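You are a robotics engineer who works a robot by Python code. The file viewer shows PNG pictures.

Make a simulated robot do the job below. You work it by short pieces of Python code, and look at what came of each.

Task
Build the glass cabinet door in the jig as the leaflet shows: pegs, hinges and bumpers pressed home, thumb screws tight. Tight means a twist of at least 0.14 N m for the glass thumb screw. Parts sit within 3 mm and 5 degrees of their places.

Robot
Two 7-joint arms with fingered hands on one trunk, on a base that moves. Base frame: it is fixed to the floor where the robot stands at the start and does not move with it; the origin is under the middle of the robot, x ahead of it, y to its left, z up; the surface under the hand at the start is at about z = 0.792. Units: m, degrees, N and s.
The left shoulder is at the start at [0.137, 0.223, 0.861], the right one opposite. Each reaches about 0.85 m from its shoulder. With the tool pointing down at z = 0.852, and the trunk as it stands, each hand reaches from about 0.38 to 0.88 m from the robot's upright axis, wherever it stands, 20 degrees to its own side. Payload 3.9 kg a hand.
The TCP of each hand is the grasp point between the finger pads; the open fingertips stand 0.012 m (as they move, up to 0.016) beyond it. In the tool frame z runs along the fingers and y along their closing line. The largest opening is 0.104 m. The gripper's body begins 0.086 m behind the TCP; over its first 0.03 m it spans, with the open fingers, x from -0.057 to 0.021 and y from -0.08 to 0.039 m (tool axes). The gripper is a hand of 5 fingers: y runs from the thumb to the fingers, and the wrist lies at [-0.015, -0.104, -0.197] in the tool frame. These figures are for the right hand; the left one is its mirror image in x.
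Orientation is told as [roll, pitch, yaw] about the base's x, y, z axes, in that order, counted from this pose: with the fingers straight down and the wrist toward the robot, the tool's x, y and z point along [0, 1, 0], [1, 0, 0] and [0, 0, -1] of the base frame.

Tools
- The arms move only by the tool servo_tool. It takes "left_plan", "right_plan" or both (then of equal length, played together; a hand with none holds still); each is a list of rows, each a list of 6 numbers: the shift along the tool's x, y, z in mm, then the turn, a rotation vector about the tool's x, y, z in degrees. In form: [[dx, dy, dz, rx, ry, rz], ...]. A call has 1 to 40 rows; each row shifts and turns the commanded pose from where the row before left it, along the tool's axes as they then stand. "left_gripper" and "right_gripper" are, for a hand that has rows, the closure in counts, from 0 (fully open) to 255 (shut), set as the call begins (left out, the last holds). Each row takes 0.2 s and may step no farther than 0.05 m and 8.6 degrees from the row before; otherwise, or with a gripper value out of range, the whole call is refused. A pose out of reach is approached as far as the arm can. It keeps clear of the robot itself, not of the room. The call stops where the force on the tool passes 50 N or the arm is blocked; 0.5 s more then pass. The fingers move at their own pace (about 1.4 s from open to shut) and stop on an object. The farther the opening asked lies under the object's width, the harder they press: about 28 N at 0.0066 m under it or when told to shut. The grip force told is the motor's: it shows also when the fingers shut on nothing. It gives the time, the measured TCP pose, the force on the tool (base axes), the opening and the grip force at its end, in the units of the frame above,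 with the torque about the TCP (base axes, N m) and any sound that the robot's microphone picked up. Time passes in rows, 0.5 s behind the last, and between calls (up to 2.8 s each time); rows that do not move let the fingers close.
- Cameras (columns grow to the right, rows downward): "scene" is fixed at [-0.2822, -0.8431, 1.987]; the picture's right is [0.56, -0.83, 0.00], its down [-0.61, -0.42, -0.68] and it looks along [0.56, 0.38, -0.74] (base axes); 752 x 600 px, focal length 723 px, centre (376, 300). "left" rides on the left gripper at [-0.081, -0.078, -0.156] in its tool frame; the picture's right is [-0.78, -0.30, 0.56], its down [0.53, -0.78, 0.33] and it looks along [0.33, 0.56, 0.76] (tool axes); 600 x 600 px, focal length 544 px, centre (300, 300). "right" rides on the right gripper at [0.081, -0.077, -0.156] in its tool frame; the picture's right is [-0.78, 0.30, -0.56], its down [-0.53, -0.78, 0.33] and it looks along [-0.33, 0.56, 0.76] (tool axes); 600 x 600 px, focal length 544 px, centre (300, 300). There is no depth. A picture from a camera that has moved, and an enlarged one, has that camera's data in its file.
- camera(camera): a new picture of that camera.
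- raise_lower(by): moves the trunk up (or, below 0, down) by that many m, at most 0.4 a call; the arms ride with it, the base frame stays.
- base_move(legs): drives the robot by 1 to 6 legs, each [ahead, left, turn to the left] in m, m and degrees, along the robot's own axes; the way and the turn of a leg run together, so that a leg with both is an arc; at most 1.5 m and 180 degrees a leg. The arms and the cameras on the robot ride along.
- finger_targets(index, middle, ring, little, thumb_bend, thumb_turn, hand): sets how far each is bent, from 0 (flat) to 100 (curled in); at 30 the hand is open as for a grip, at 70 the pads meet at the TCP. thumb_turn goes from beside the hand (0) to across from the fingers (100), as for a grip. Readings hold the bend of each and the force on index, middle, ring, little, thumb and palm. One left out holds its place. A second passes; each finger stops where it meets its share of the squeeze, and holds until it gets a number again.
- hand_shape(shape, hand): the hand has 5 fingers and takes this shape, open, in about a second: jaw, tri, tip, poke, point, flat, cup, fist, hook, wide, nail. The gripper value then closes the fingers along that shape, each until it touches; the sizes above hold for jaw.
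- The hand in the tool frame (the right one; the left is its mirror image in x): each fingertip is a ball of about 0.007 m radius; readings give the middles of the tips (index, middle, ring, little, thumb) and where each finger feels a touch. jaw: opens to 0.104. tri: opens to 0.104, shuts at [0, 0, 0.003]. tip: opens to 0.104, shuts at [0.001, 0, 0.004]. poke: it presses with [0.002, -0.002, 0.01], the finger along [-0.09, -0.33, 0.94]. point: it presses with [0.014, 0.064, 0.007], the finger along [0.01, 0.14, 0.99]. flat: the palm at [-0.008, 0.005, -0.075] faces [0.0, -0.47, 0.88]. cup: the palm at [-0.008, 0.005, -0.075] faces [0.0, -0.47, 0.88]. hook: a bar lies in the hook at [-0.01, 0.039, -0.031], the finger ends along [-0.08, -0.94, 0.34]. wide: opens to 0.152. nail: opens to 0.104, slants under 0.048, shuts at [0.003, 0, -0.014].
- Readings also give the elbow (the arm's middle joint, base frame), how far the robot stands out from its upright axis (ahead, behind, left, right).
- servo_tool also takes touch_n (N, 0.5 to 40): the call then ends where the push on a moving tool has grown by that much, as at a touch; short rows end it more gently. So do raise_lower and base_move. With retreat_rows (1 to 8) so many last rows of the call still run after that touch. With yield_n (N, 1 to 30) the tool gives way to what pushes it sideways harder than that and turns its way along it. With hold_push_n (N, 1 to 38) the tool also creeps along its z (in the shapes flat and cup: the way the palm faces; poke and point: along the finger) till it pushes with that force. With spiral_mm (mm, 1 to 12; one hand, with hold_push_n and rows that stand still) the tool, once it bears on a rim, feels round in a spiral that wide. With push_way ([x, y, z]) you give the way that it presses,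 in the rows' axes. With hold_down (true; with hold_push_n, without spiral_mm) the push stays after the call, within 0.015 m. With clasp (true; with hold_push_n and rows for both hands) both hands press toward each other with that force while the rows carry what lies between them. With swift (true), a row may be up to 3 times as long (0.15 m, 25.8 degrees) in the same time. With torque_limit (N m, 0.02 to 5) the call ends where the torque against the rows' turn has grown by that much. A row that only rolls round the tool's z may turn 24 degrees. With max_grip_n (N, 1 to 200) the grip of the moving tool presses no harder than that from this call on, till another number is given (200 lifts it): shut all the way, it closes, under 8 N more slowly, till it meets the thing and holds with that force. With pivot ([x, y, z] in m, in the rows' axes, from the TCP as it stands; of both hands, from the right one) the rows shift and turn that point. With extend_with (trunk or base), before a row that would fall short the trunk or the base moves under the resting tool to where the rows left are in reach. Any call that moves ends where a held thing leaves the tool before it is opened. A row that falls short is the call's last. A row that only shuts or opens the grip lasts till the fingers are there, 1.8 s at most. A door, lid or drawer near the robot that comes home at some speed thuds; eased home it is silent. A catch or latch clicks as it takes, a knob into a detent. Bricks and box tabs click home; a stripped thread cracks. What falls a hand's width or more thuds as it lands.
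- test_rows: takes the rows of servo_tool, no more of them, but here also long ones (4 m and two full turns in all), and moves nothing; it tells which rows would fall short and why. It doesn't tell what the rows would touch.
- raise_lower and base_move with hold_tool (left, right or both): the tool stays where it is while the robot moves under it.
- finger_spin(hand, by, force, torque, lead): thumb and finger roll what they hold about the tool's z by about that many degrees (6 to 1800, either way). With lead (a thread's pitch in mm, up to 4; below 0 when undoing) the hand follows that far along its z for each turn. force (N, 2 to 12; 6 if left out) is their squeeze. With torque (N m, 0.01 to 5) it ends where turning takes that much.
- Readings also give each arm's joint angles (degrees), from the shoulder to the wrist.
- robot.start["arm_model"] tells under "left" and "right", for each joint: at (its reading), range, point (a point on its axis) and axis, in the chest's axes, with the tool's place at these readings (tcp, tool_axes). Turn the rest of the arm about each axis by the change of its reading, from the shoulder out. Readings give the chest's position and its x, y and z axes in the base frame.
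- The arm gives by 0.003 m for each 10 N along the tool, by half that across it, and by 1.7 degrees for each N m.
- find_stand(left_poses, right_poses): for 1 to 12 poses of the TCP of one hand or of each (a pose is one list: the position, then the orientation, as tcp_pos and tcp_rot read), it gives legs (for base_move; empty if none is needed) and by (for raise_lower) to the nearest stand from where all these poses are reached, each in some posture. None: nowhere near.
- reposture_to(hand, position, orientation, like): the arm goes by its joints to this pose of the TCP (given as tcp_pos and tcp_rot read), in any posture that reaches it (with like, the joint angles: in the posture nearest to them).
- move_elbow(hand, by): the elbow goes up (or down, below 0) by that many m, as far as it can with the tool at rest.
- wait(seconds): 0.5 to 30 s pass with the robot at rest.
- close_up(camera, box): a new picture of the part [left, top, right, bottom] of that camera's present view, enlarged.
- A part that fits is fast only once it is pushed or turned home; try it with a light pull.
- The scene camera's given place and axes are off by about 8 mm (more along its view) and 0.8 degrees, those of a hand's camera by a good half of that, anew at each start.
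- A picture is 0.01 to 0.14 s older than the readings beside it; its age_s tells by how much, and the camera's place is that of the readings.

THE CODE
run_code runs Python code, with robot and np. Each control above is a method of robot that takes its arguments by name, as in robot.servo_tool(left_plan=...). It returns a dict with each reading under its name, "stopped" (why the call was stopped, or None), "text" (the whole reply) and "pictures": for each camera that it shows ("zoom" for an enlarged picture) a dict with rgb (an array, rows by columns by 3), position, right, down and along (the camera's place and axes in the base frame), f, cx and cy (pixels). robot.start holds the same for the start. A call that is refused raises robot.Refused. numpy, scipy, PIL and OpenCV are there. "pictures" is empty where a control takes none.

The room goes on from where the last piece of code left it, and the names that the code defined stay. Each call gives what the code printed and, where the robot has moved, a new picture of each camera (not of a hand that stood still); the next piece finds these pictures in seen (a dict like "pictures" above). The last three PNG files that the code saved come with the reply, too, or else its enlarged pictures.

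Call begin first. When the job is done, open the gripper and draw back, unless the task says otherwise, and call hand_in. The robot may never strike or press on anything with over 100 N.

Request:
begin()

```text
The code runs in /workdir/runs/start0.
time: 0.0
left_tcp_pos: [0.6014, 0.0588, 1.0534]
left_tcp_rot: [0.1, 0.2, 0.0]
left_force: [0.0, 0.1, 0.5]
left_torque: [0.01, -0.04, -0.02]
left_width: 0.1036
left_grip_force: 0.1
left_shape: jaw
left_bend: [30.0, 30.0, 30.0, 30.0, 30.0, 97.0]
left_finger forces: [0.1, 0.1, 0.1, 0.1, 0.0, 0.0]
left_fingertips: [[-0.0064, 0.0584, 0.0036], [0.0112, 0.0589, 0.0043], [0.0278, 0.0605, 0.0004], [0.0434, 0.0574, -0.0191], [-0.0002, -0.0589, 0.0024]]
left_joint angles: [147.6, 11.2, -57.4, 66.2, 70.0, -115.4, 48.6]
left_elbow: [0.4125, 0.2682, 1.0389]
right_tcp_pos: [0.4084, -0.2955, 1.0348]
right_tcp_rot: [0.0, 0.1, 0.0]
right_force: [-0.2, 0.6, 0.6]
right_torque: [0.01, 0.04, 0.02]
right_width: 0.1036
right_grip_force: 0.1
right_shape: jaw
right_bend: [30.0, 30.0, 30.0, 30.0, 30.0, 97.0]
right_finger forces: [0.0, 0.1, 0.0, 0.0, 0.0, 0.0]
right_fingertips: [[0.0063, 0.0579, 0.003], [-0.0112, 0.0595, 0.004], [-0.0281, 0.0588, -0.0003], [-0.0432, 0.0569, -0.0183], [-0.0001, -0.0595, 0.002]]
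right_joint angles: [40.0, 127.9, 40.1, 105.0, 125.5, -90.1, 35.9]
right_elbow: [0.1048, -0.4751, 1.0721]
trunk travel left (down, up): [-0.025, 0.366]
robot x, y, heading: [0.0023, -0.0042, -0.0]
stands out: [0.678, 0.462, 0.349, 0.555]
chest position: [0.1039, -0.001, 0.8785]
chest axes: [[0.8898, 0.0006, -0.4564], [0.0, 1.0, 0.0013], [0.4564, -0.0011, 0.8898]]
at 0 s; pictures: scene, right, left
```

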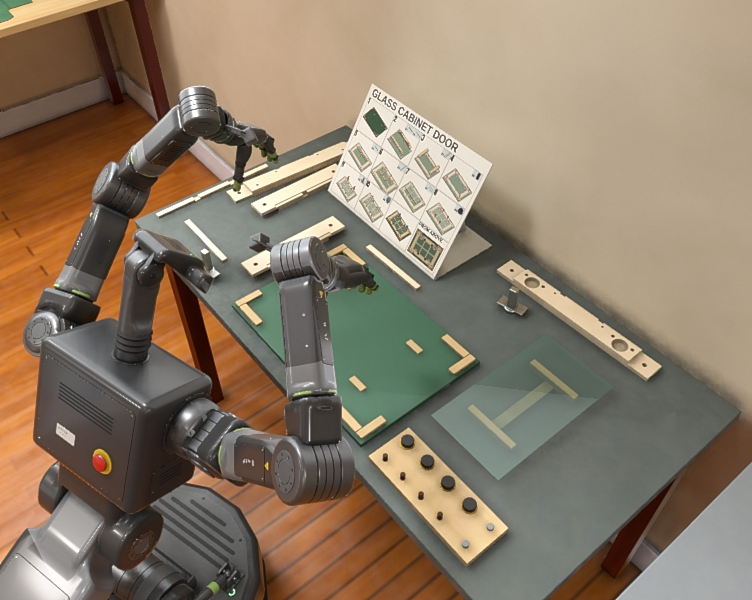

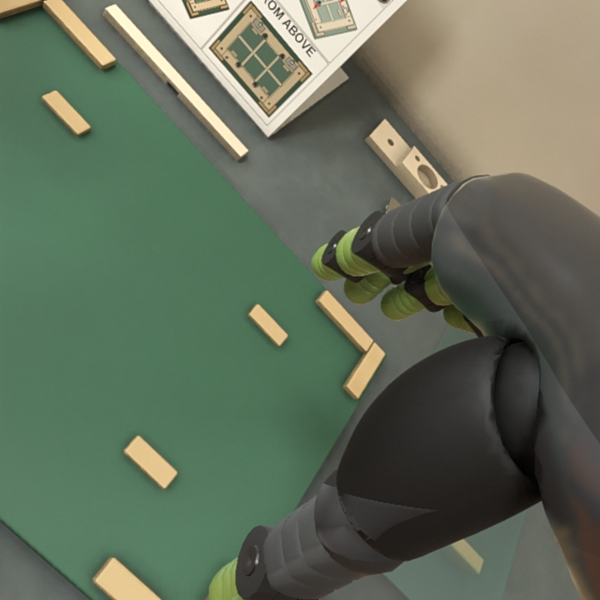

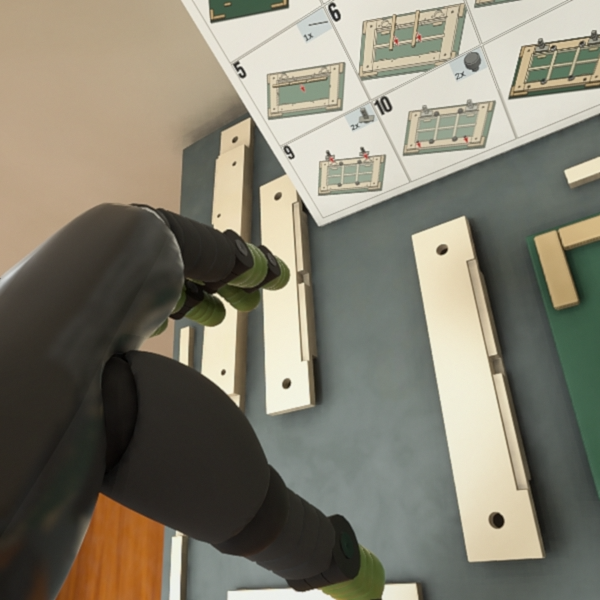

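```python
import os, json
from PIL import Image
print(robot.start.keys())
print(robot.start['arm_model'])
def sv(p,name):
    Image.fromarray(np.asarray(p['rgb']).astype(np.uint8)).save(name)
r=robot.close_up(camera='scene',box=[320,75,500,285]); sv(r['pictures']['zoom'],'a.png'); print(r['text'])
r=robot.close_up(camera='scene',box=[140,130,380,330]); sv(r['pictures']['zoom'],'b.png')
r=robot.close_up(camera='scene',box=[350,240,700,580]); sv(r['pictures']['zoom'],'c.png')
```

```text
dict_keys(['stopped', 'text', 'time', 'left_tcp_pos', 'left_tcp_rot', 'left_force', 'left_torque', 'left_width', 'left_grip_force', 'left_shape', 'left_bend', 'left_finger forces', 'left_fingertips', 'left_joint angles', 'left_elbow', 'right_tcp_pos', 'right_tcp_rot', 'right_force', 'right_torque', 'right_width', 'right_grip_force', 'right_shape', 'right_bend', 'right_finger forces', 'right_fingertips', 'right_joint angles', 'right_elbow', 'trunk travel left (down, up)', 'robot x, y, heading', 'stands out', 'chest position', 'chest axes', 'pictures', 'arm_model'])
{'left': {'at': [147.62, 11.25, -57.36, 66.24, 69.96, -115.39, 48.58], 'range': [[-66.0, 170.0], [-23.0, 147.0], [-147.0, 147.0], [2.0, 144.0], [-164.0, 164.0], [-115.0, 115.0], [-172.0, 172.0]], 'point': [[0.0372, 0.1546, -0.0005], [0.0373, 0.2241, -0.0005], [0.0887, 0.2434, 0.081], [0.2012, 0.2717, 0.2798], [0.2014, 0.2165, 0.3618], [0.1752, 0.0774, 0.5109], [0.2247, 0.0773, 0.487]], 'axis': [[-0.0006, -1.0, 0.0011], [-0.8462, 0.0011, 0.5329], [-0.5228, -0.1957, -0.8297], [0.7683, -0.5298, -0.3592], [0.1273, 0.6765, -0.7254], [-0.326, -0.6622, -0.6747], [-0.9009, 0.0012, 0.4341]], 'slides': [False, False, False, False, False, False, False], 'tcp': [0.3584, 0.0621, 0.3835], 'tool_axes': [[0.0007, 1.0, -0.0013], [0.8888, 0.0, 0.4582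], [0.4582, -0.0014, -0.8888]]}, 'right': {'at': [39.95, 127.94, 40.09, 104.96, 125.47, -90.06, 35.9], 'range': [[-66.0, 170.0], [-23.0, 147.0], [-147.0, 147.0], [2.0, 144.0], [-164.0, 164.0], [-115.0, 115.0], [-172.0, 172.0]], 'point': [[0.0371, -0.1525, -0.0001], [0.037, -0.222, 0.0], [-0.002, -0.2994, 0.0462], [-0.0878, -0.4722, 0.1719], [-0.0601, -0.4285, 0.2561], [0.0122, -0.3079, 0.4061], [0.0617, -0.308, 0.3822]], 'axis': [[-0.0006, -1.0, 0.0011], [-0.7646, -0.0003, -0.6446], [-0.3967, -0.7879, 0.4709], [-0.881, 0.4709, 0.0458], [0.3515, 0.5867, 0.7295], [0.2533, -0.8098, 0.5293], [0.9009, -0.0019, -0.4341]], 'slides': [False, False, False, False, False, False, False], 'tcp': [0.1954, -0.2933, 0.2786], 'tool_axes': [[0.0015, 1.0, -0.0012], [0.8888, -0.0008, 0.4583], [0.4583, -0.0018, -0.8888]]}}
2.86 times; it has an f, cx and cy of its own
at 0 s; pictures: a.png, b.png, c.png
```

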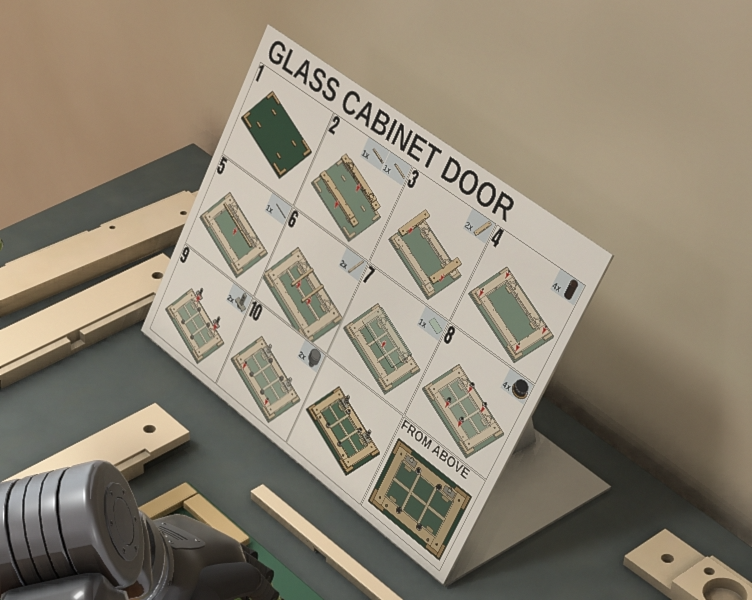

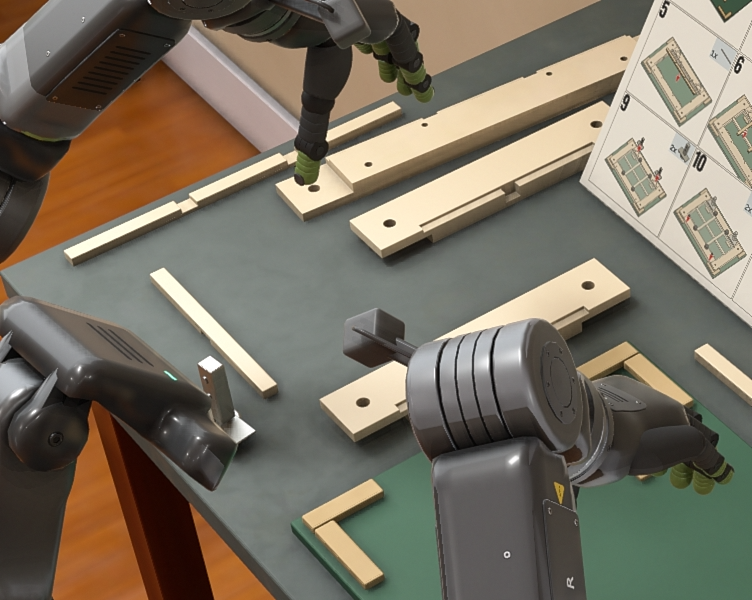

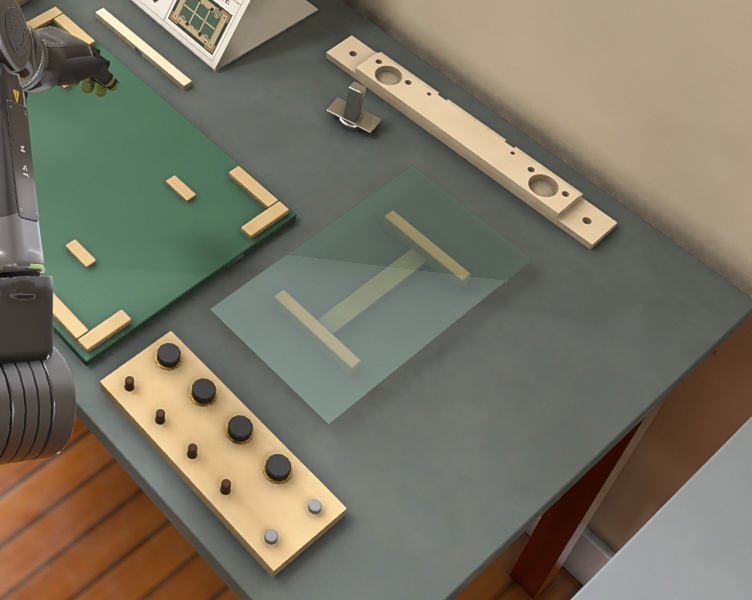

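```python
r=robot.close_up(camera='scene',box=[345,95,470,195]); sv(r['pictures']['zoom'],'a.png'); print(r['text'])
r=robot.close_up(camera='scene',box=[325,135,450,235]); sv(r['pictures']['zoom'],'b.png')
r=robot.close_up(camera='scene',box=[375,180,500,280]); sv(r['pictures']['zoom'],'c.png')
print({k:v for k,v in r['pictures']['zoom'].items() if k!='rgb'})
print({k:v for k,v in robot.start['pictures']['left'].items() if k!='rgb'})
```

```text
6.00 times; it has an f, cx and cy of its own
{'position': array([-0.2822, -0.8431,  1.987 ]), 'right': array([ 0.5643, -0.8255,  0.    ]), 'down': array([-0.6083, -0.4159, -0.676 ]), 'along': array([ 0.5581,  0.3815, -0.7369]), 'f': 4338.7, 'cx': 7.0, 'cy': 720.0, 'age_s': 0.11}
{'position': array([ 0.5243, -0.0225,  1.2087]), 'right': array([-0.2974, -0.774 , -0.559 ]), 'down': array([-0.7766,  0.5366, -0.33  ]), 'along': array([ 0.5554,  0.336 , -0.7607]), 'f': 543.9, 'cx': 300.0, 'cy': 300.0, 'age_s': 0.102}
at 0 s; pictures: a.png, b.png, c.png
```

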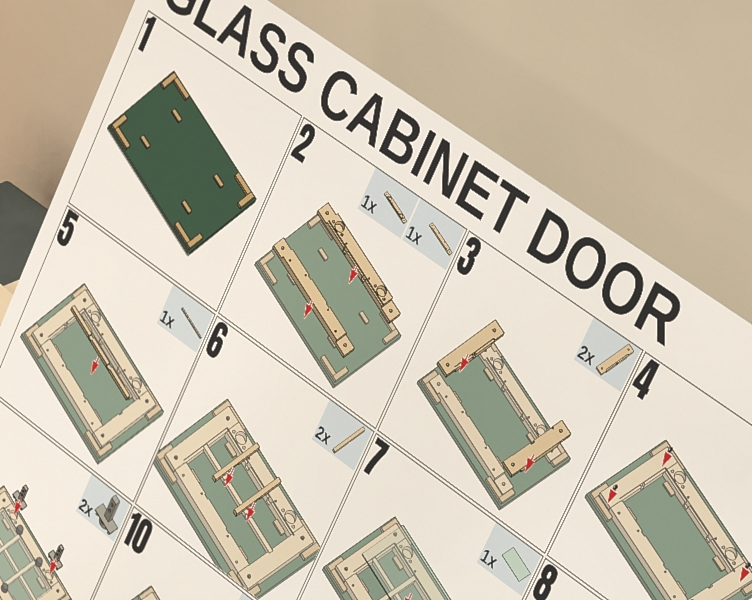

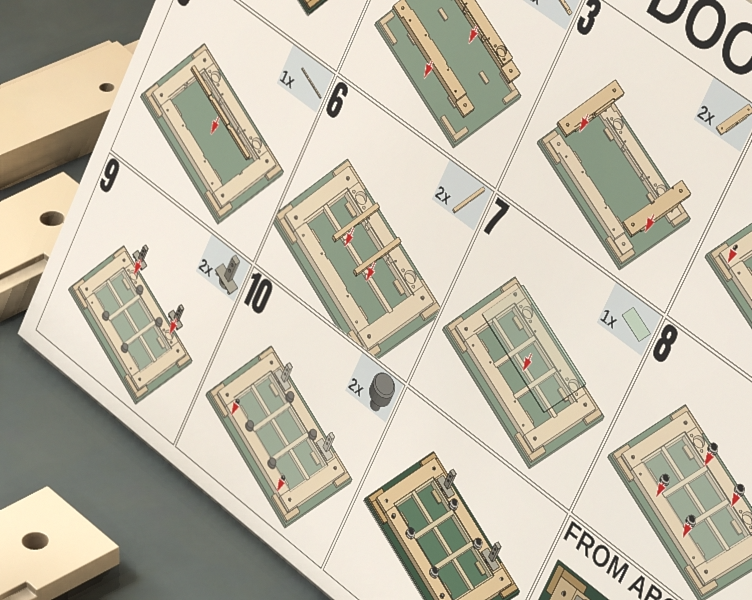

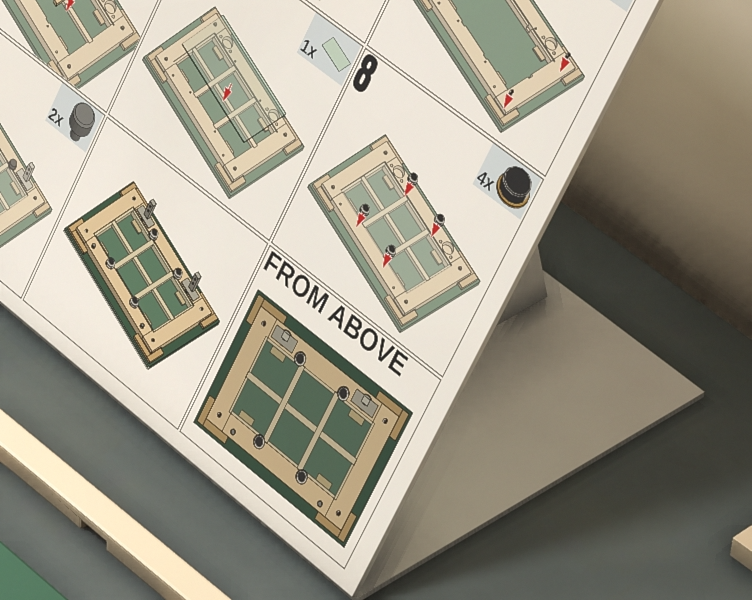

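```python
helper = r'''
import numpy as np, cv2, json, pickle
from PIL import Image, ImageDraw
from scipy.spatial.transform import Rotation as Rot
R0=np.array([[0,1,0],[1,0,0],[0,0,-1.]]).T
def sv(p,name):
    a=p['rgb'] if isinstance(p,dict) else p
    Image.fromarray(np.asarray(a).astype(np.uint8)).save(name)
def Rof(rpy): return Rot.from_euler('xyz',rpy,degrees=True).as_matrix()@R0
def rpyof(R): return Rot.from_matrix(R@R0.T).as_euler('xyz',degrees=True)
def ray(p,u,v):
    d=np.array(p['along'])+np.array(p['right'])*(u-p['cx'])/p['f']+np.array(p['down'])*(v-p['cy'])/p['f']
    return np.array(p['position'],float),d/np.linalg.norm(d)
def onz(p,u,v,z):
    o,d=ray(p,u,v); return o+d*(z-o[2])/d[2]
def proj(p,X):
    X=np.asarray(X,float)-p['position']
    z=X@p['along']; return np.stack([p['cx']+p['f']*(X@p['right'])/z,p['cy']+p['f']*(X@p['down'])/z],-1)
def tri(obs):
    A=np.zeros((3,3));b=np.zeros(3)
    for p,u,v in obs:
        o,d=ray(p,u,v);M=np.eye(3)-np.outer(d,d);A+=M;b+=M@o
    X=np.linalg.solve(A,b)
    return X,[np.round(proj(p,X)-[u,v],1) for p,u,v in obs]
def ortho(p,z,x0,x1,y0,y1,res,grid=None,name=None):
    # picture: up = +x, left = +y
    H=int(round((x1-x0)/res));W=int(round((y1-y0)/res))
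    xs=x1-np.arange(H)*res; ys=y1-np.arange(W)*res
    X,Y=np.meshgrid(xs,ys,indexing='ij')
    P=np.stack([X,Y,np.full_like(X,z)],-1)
    uv=proj(p,P).astype(np.float32)-0.5
    im=cv2.remap(np.asarray(p['rgb']).astype(np.uint8),uv[...,0],uv[...,1],cv2.INTER_CUBIC)
    im=np.ascontiguousarray(im)
    if grid:
        ov=im.copy()
        for x in np.arange(np.ceil(x0/grid-1e-6),x1/grid)*grid:
            r=int(round((x1-x)/res)); cv2.line(ov,(0,r),(W,r),(255,255,0),1)
        for y in np.arange(np.ceil(y0/grid-1e-6),y1/grid)*grid:
            c=int(round((y1-y)/res)); cv2.line(ov,(c,0),(c,H),(255,255,0),1)
        im=cv2.addWeighted(ov,0.3,im,0.7,0)
        for x in np.arange(np.ceil(x0/grid-1e-6),x1/grid)*grid:
            r=int(round((x1-x)/res)); cv2.putText(im,'%.3g'%x,(2,r-2),0,0.38,(255,60,60),1,cv2.LINE_AA)
        for y in np.arange(np.ceil(y0/grid-1e-6),y1/grid)*grid:
            c=int(round((y1-y)/res)); cv2.putText(im,'%.3g'%round(y,4),(c+2,12),0,0.38,(255,60,60),1,cv2.LINE_AA)
    if name: sv(im,name)
    return im
'''
open('h1.py','w').write(helper); exec(helper)
sc0=robot.start['pictures']['scene']
ortho(sc0,0.80,0.15,0.95,-0.95,0.65,0.0013,0.1,'a.png');
```

```text
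at 0 s; pictures: a.png
```

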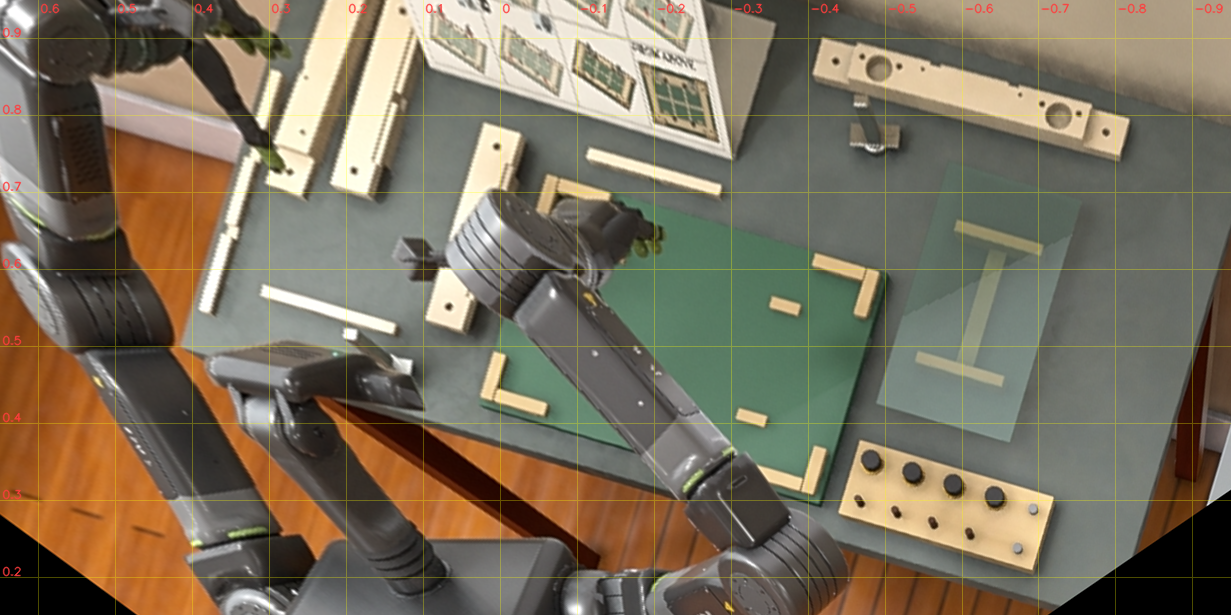

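```python
helper2 = r'''
import time
S={'r':robot.start}
def upd(r):
    for k,v in r.items():
        if k not in('pictures','text'): S[k]=v
    S['r']=r; return r
upd(robot.start) if 'time' not in S else None
def pose(h): return np.array(S[h+'_tcp_pos'],float),Rof(S[h+'_tcp_rot'])
def mkrows(p,R,p1,R1,step=0.03,astep=7.0,n=None):
    p=np.array(p,float);p1=np.array(p1,float)
    rv=Rot.from_matrix(R.T@R1).as_rotvec()
    if n is None: n=max(1,int(np.ceil(np.linalg.norm(p1-p)/step-1e-9)),int(np.ceil(np.degrees(np.linalg.norm(rv))/astep-1e-9)))
    rows=[];Rc=R.copy();dR=Rot.from_rotvec(rv/n).as_matrix()
    for i in range(n):
        d=Rc.T@(p1-p)/n
        rows.append([float(x) for x in list(d*1000)+list(np.degrees(rv/n))]);Rc=Rc@dR
    return rows
def brief(h):
    return '%s p=%s rot=%s F=%s T=%s w=%.4f g=%.1f ff=%s'%(h[0].upper(),np.round(S[h+'_tcp_pos'],4).tolist(),S[h+'_tcp_rot'],S[h+'_force'],S[h+'_torque'],S[h+'_width'],S[h+'_grip_force'],S[h+'_finger forces'])
KNOWN=('time','left_','right_','trunk travel','robot x','stands out','chest ')
def extra(r):
    return ' | '.join(l for l in r['text'].split('\n') if l and not l.startswith(KNOWN))
def servo(h,rows,grip=None,quiet=False,**kw):
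    a={h+'_plan':rows}
    if grip is not None: a[h+'_gripper']=int(grip)
    r=upd(robot.servo_tool(**a,**kw))
    if not quiet or r['stopped']: print(brief(h),'STOP:'+str(r['stopped']) if r['stopped'] else '',extra(r))
    return r
def asR(R): 
    R=np.array(R,float); return Rof(R) if R.ndim==1 else R
def go(h,p1=None,R1=None,step=0.03,astep=7.0,grip=None,quiet=False,pad=0,**kw):
    p,R=pose(h)
    p1=p if p1 is None else np.array(p1,float); R1=R if R1 is None else asR(R1)
    rows=mkrows(p,R,p1,R1,step,astep)+[[0]*6]*pad
    while rows:
        r=servo(h,rows[:40],grip,quiet or len(rows)>40,**kw); rows=rows[40:]
        if r['stopped']: break
    return r
def rel(h,d,**kw):
    p,R=pose(h); return go(h,p+np.array(d,float),R,**kw)
def test(h,*poses):
    p,R=pose(h);rows=[]
    for p1,R1 in poses:
        R1=asR(R1); rows+=mkrows(p,R,p1,R1,0.05,8.0);p,R=np.array(p1,float),R1
    if len(rows)>40:
        p,R=pose(h);rows=[]
        for p1,R1 in poses:
            R1=asR(R1); rows+=mkrows(p,R,p1,R1,0.15,25.0);p,R=np.array(p1,float),R1
    r=robot.test_rows(**{h+'_plan':rows}); print('test',len(rows),r['text']); return r
def cam(c): return robot.camera(camera=c)['pictures'][c]
def zoom(c,box): return robot.close_up(camera=c,box=[int(round(b)) for b in box])['pictures']['zoom']
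'''
open('h2.py','w').write(helper2); exec(helper2)
test('right',([0.55,-0.22,1.02],[0,-25,0]))
```

```text
test 4 every row is in reach
right fingertips at the last pose, as now bent (base frame): [[0.603, -0.213, 1.043], [0.604, -0.23, 1.043], [0.603, -0.247, 1.047], [0.593, -0.262, 1.063], [0.497, -0.219, 0.995]]
at 0 s; pictures: scene
```

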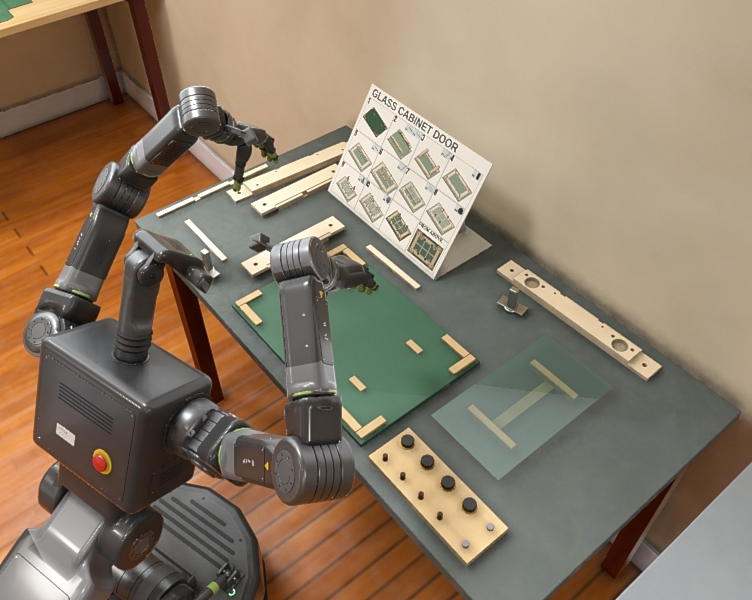

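```python
r=go('left',[0.62,0.03,1.03],[0,-12,-32])
print(r['pictures'].keys())
```

```text
L p=[0.6188, 0.0319, 1.0306] rot=[-0.1, -12.3, -32.0] F=[-0.5, -0.3, 0.6] T=[0.02, -0.03, -0.02] w=0.1036 g=0.0 ff=[0.1, 0.1, 0.1, 0.0, 0.0, 0.0]  left joints allow a turn about the tool's z of: [80.0, -110.0]
dict_keys([])
at 2 s; pictures: scene, left
```

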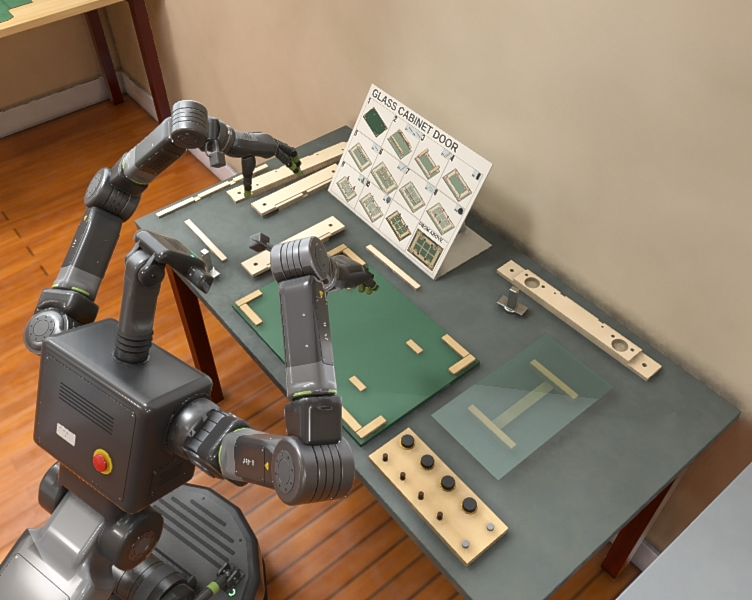

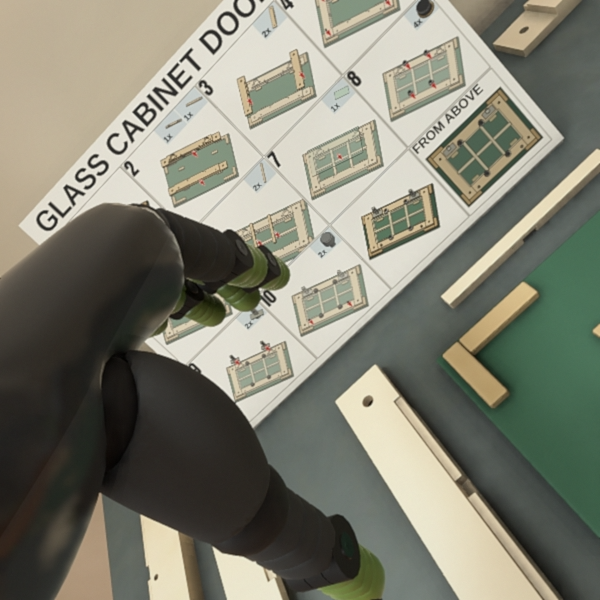

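```python
def rot_sv(p,ang,name):
    im=Image.fromarray(p['rgb'].astype(np.uint8)).resize((900,900),Image.LANCZOS).rotate(ang,resample=Image.BICUBIC); im.save(name)
rot_sv(zoom('left',[415,80,550,215]),-42,'a.png')
rot_sv(zoom('left',[350,170,450,270]),-30,'b.png')
rot_sv(zoom('left',[140,90,270,220]),-35,'c.png')
```

```text
at 2 s; pictures: a.png, b.png, c.png
```

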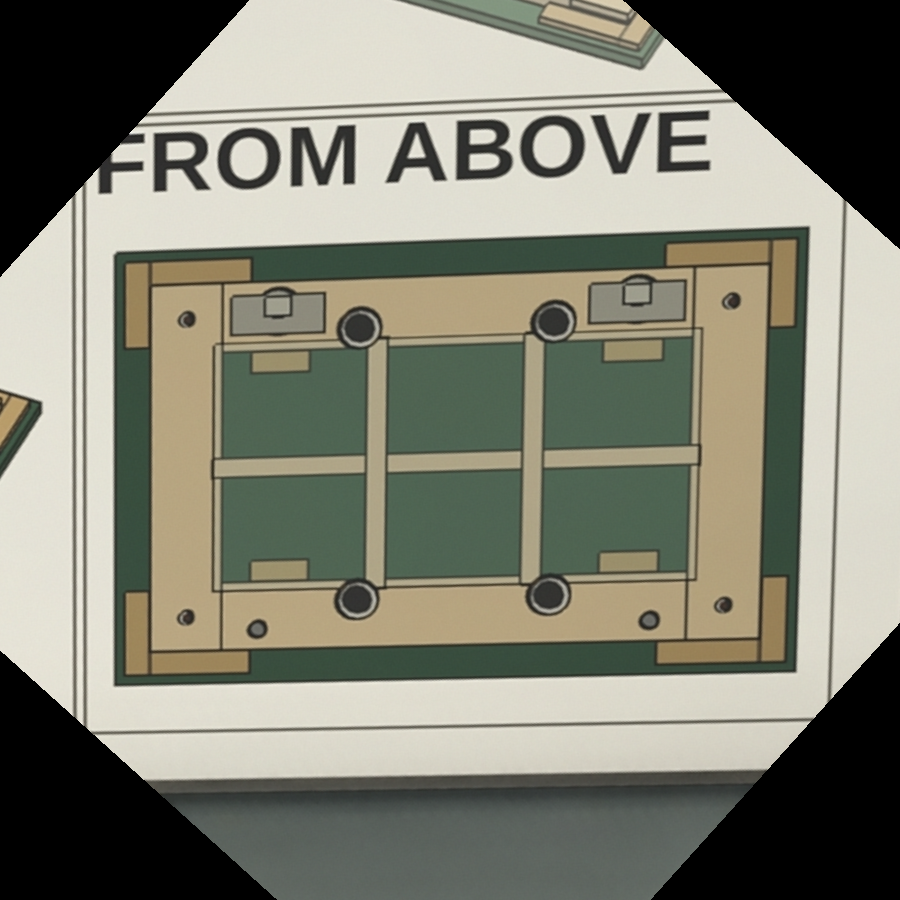

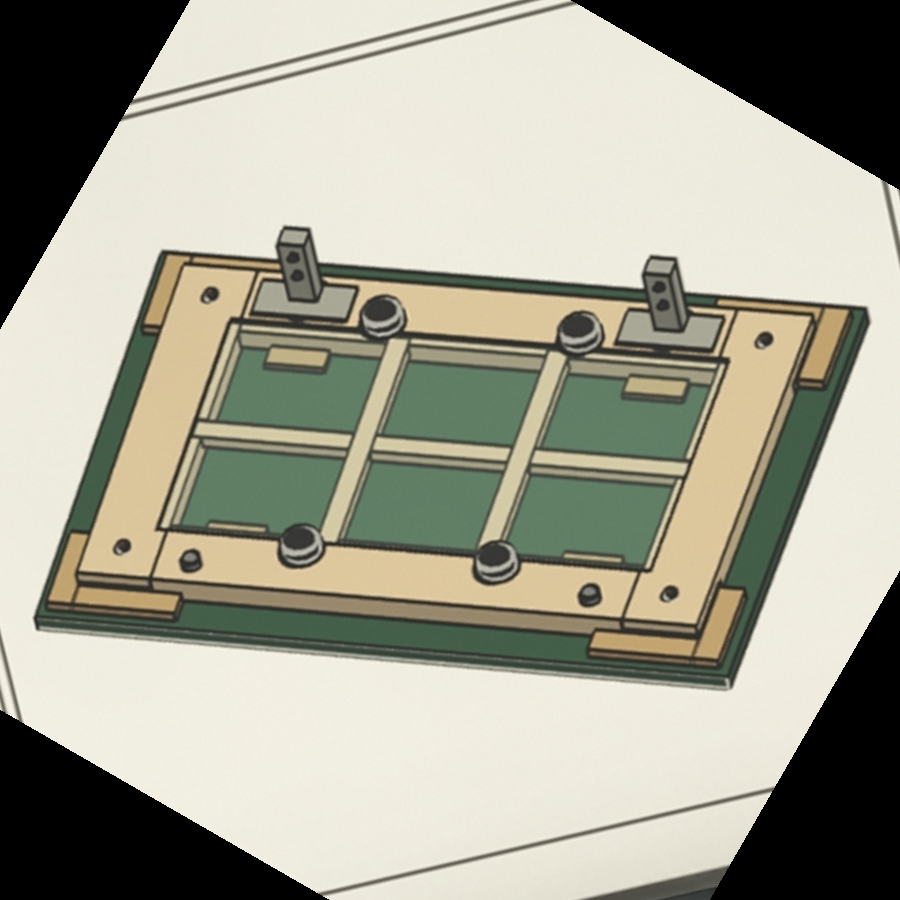

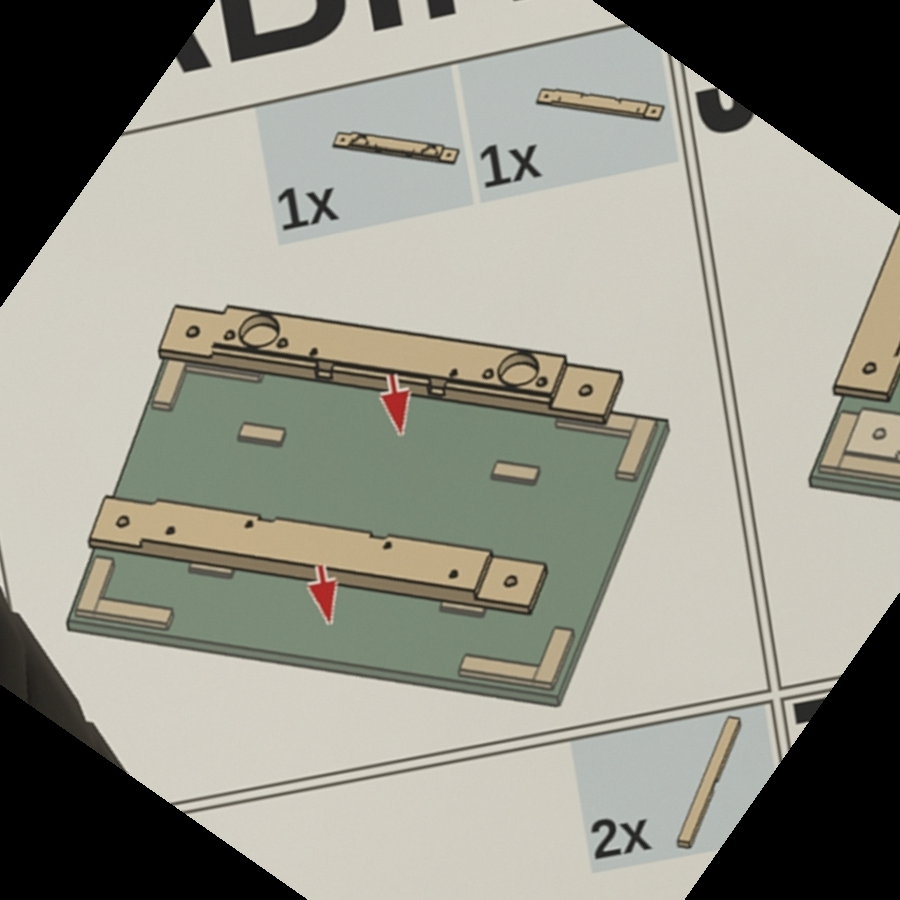

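```python
rot_sv(zoom('left',[220,20,330,130]),-30,'a.png')
rot_sv(zoom('left',[290,100,400,210]),-30,'b.png')
rot_sv(zoom('left',[370,15,480,125]),-30,'c.png')
```

```text
at 2 s; pictures: a.png, b.png, c.png
```

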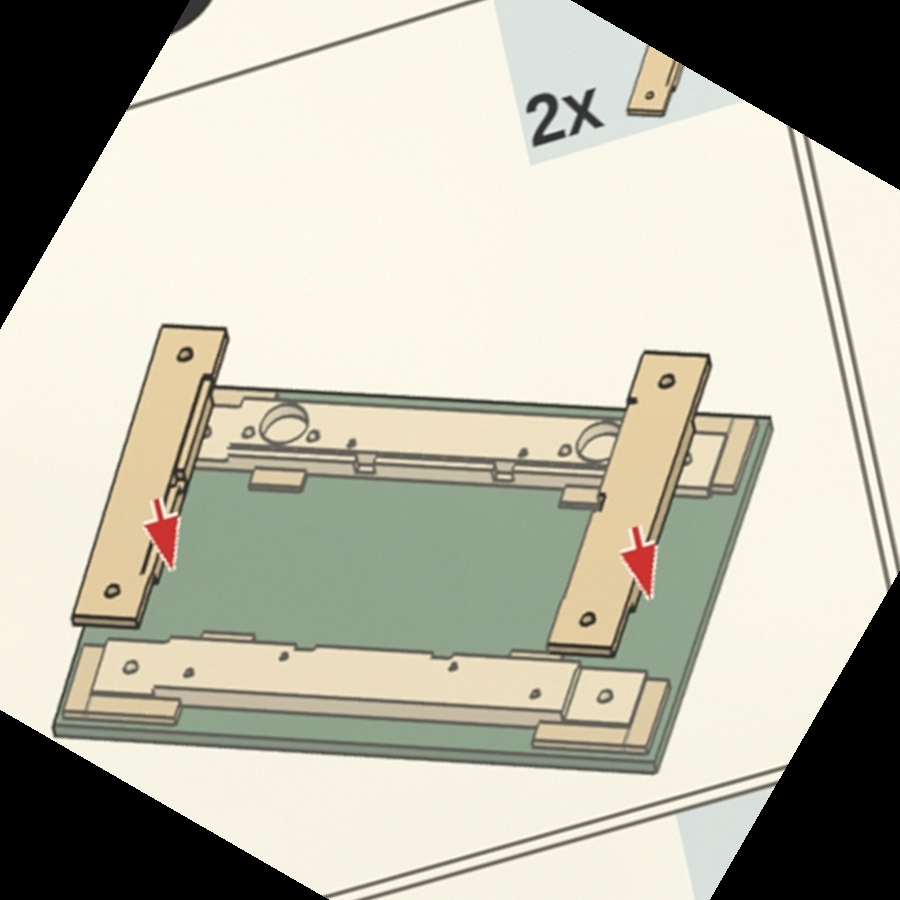

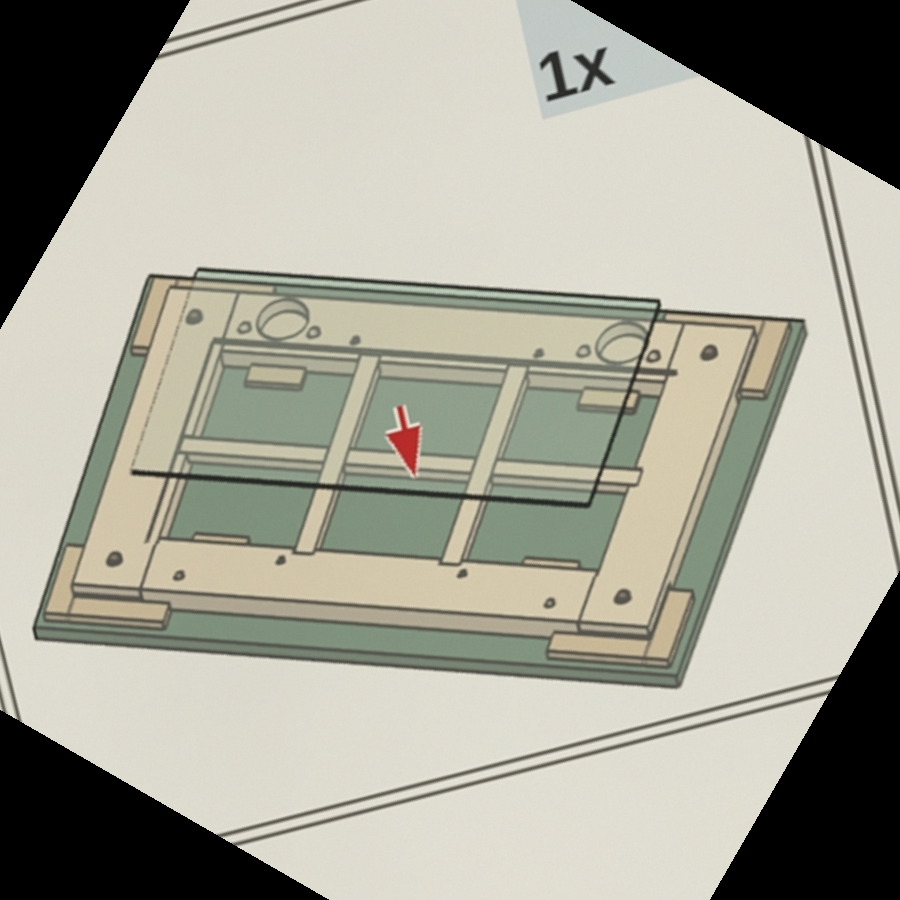

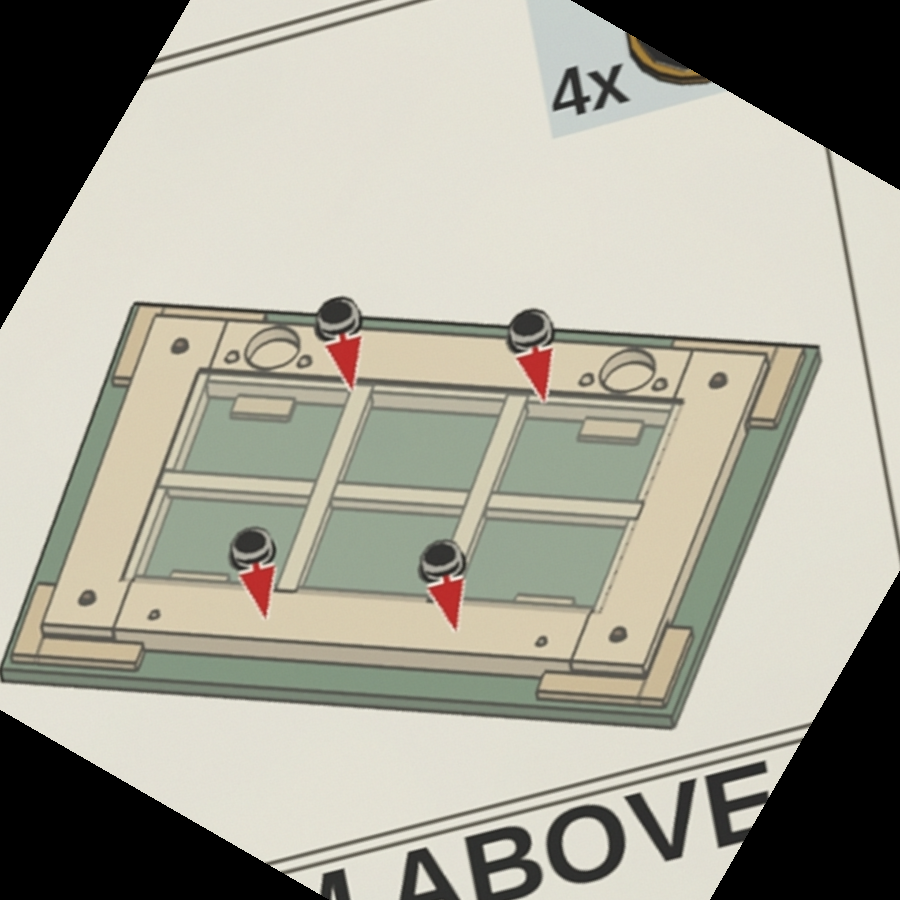

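```python
rot_sv(zoom('left',[225,170,325,270]),-30,'a.png')
rot_sv(zoom('left',[205,310,305,410]),-30,'b.png')
rot_sv(zoom('left',[275,230,385,340]),-30,'c.png')
```

```text
at 2 s; pictures: a.png, b.png, c.png
```

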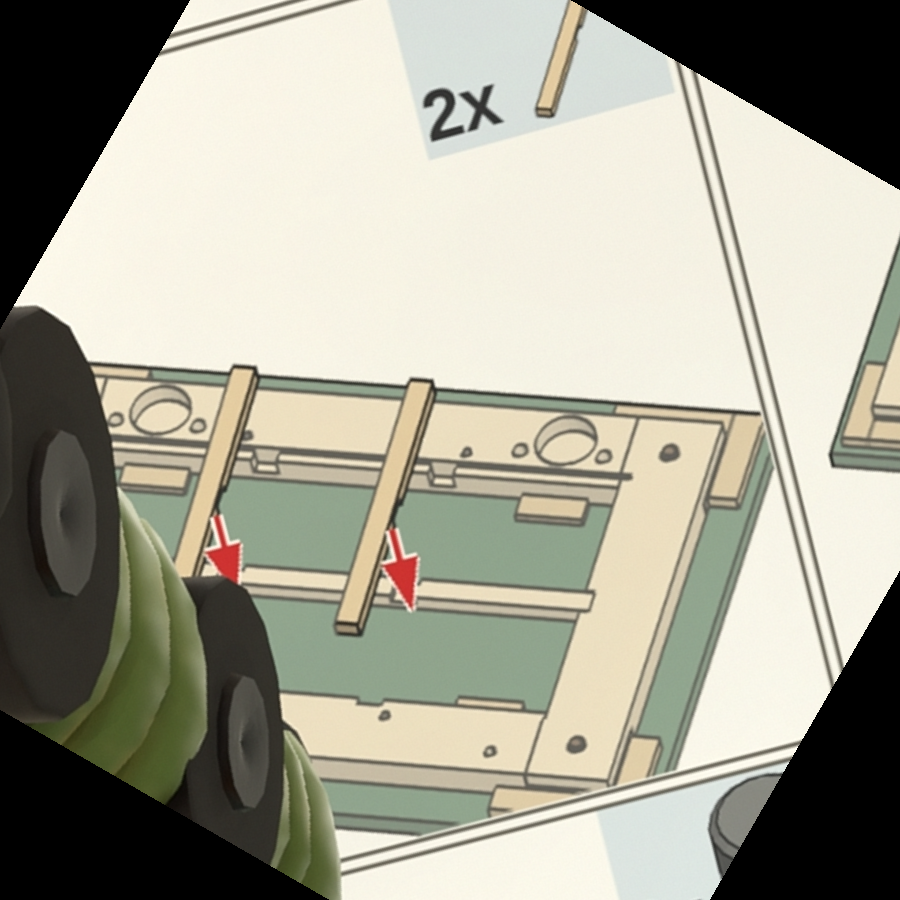

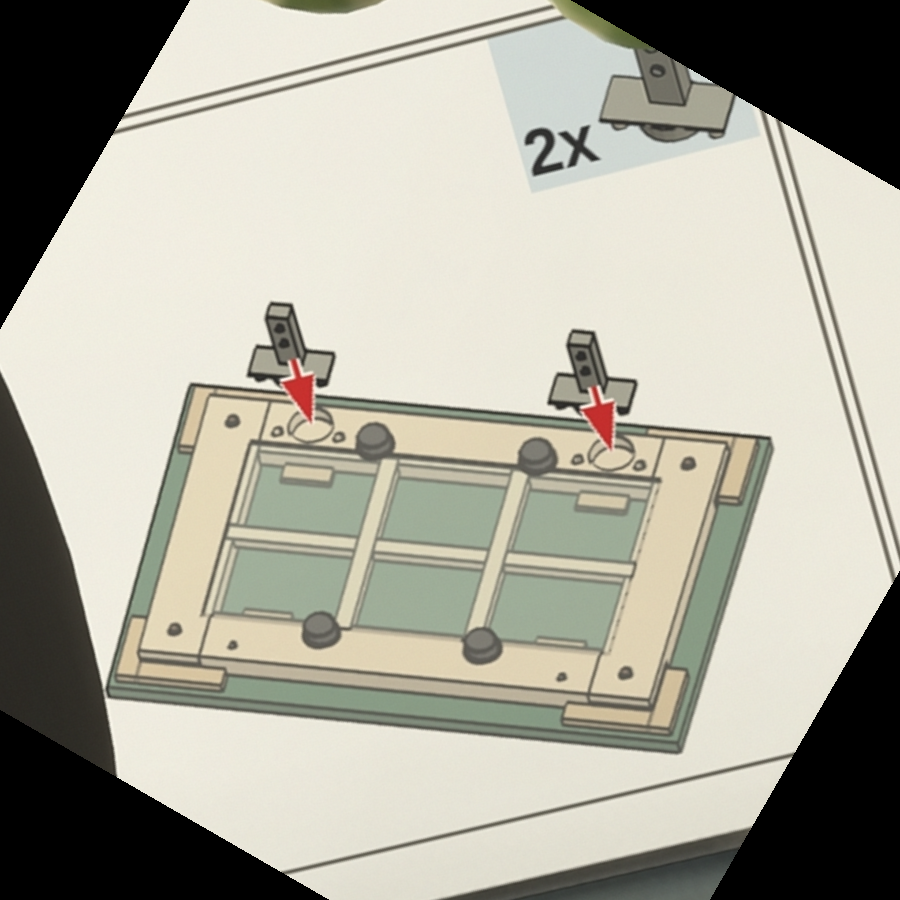

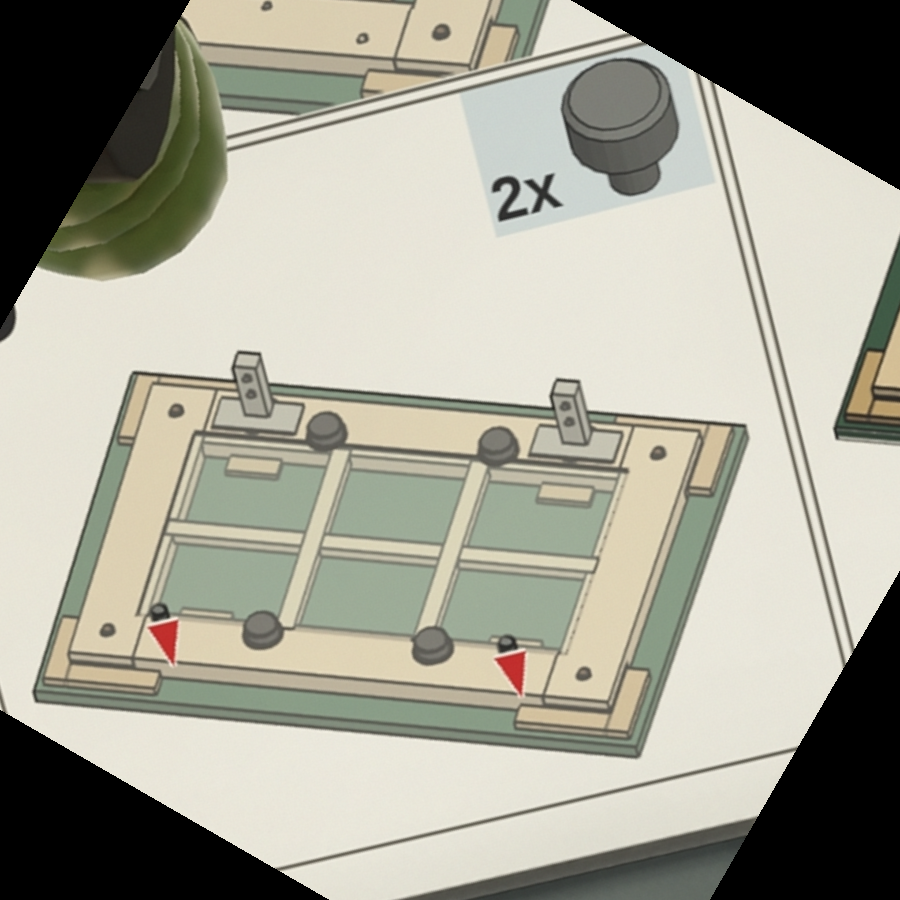

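```python
go('left',[0.52,0.25,1.03],[0,0,0])
r=upd(robot.base_move(legs=[[0,0,-16]])); print(r['text'])
```

```text
L p=[0.5206, 0.2503, 1.0331] rot=[-0.2, 0.0, 0.0] F=[-0.2, 0.3, 0.6] T=[-0.02, 0.0, -0.03] w=0.1036 g=0.1 ff=[0.0, 0.1, 0.0, 0.0, 0.1, 0.0]  left joints allow a turn about the tool's z of: [100.0, -20.0]
time: 6.3
left_tcp_pos: [0.5698, 0.0987, 1.0329]
left_tcp_rot: [0.0, 0.1, -16.2]
left_force: [0.1, 0.0, 0.0]
left_torque: [0.01, 0.01, 0.02]
left_width: 0.1036
left_grip_force: 0.1
left_shape: jaw
left_bend: [30.0, 30.0, 30.0, 30.0, 30.0, 97.0]
left_finger forces: [0.0, 0.0, 0.0, 0.1, 0.0, 0.0]
left_fingertips: [[-0.0064, 0.0584, 0.0036], [0.0112, 0.0589, 0.0043], [0.0278, 0.0605, 0.0004], [0.0434, 0.0574, -0.0191], [-0.0002, -0.0589, 0.0024]]
left_joint angles: [153.3, 46.5, -64.4, 92.3, 90.4, -114.9, 45.7]
left_elbow: [0.4369, 0.3394, 1.0084]
right_tcp_pos: [0.3115, -0.3958, 1.0357]
right_tcp_rot: [0.1, 0.2, -16.1]
right_force: [0.0, 0.2, -0.5]
right_torque: [-0.03, -0.01, -0.02]
right_width: 0.1036
right_grip_force: 0.0
right_shape: jaw
right_bend: [30.0, 30.0, 30.0, 30.0, 30.0, 97.0]
right_finger forces: [0.1, 0.0, 0.0, 0.0, 0.0, 0.0]
right_fingertips: [[0.0063, 0.0579, 0.003], [-0.0112, 0.0595, 0.004], [-0.0281, 0.0588, -0.0003], [-0.0432, 0.0569, -0.0183], [-0.0001, -0.0595, 0.002]]
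right_joint angles: [40.1, 128.1, 40.3, 104.5, 125.7, -90.3, 35.7]
right_elbow: [-0.0289, -0.4816, 1.0692]
trunk travel left (down, up): [-0.023, 0.368]
robot x, y, heading: [-0.0014, -0.0026, -16.1]
stands out: [0.597, 0.462, 0.526, 0.553]
chest position: [0.1002, -0.0293, 0.876]
chest axes: [[0.8534, -0.2457, -0.4597], [0.2766, 0.961, -0.0002], [0.4418, -0.127, 0.8881]]
at 6 s; pictures: scene, right, left
```

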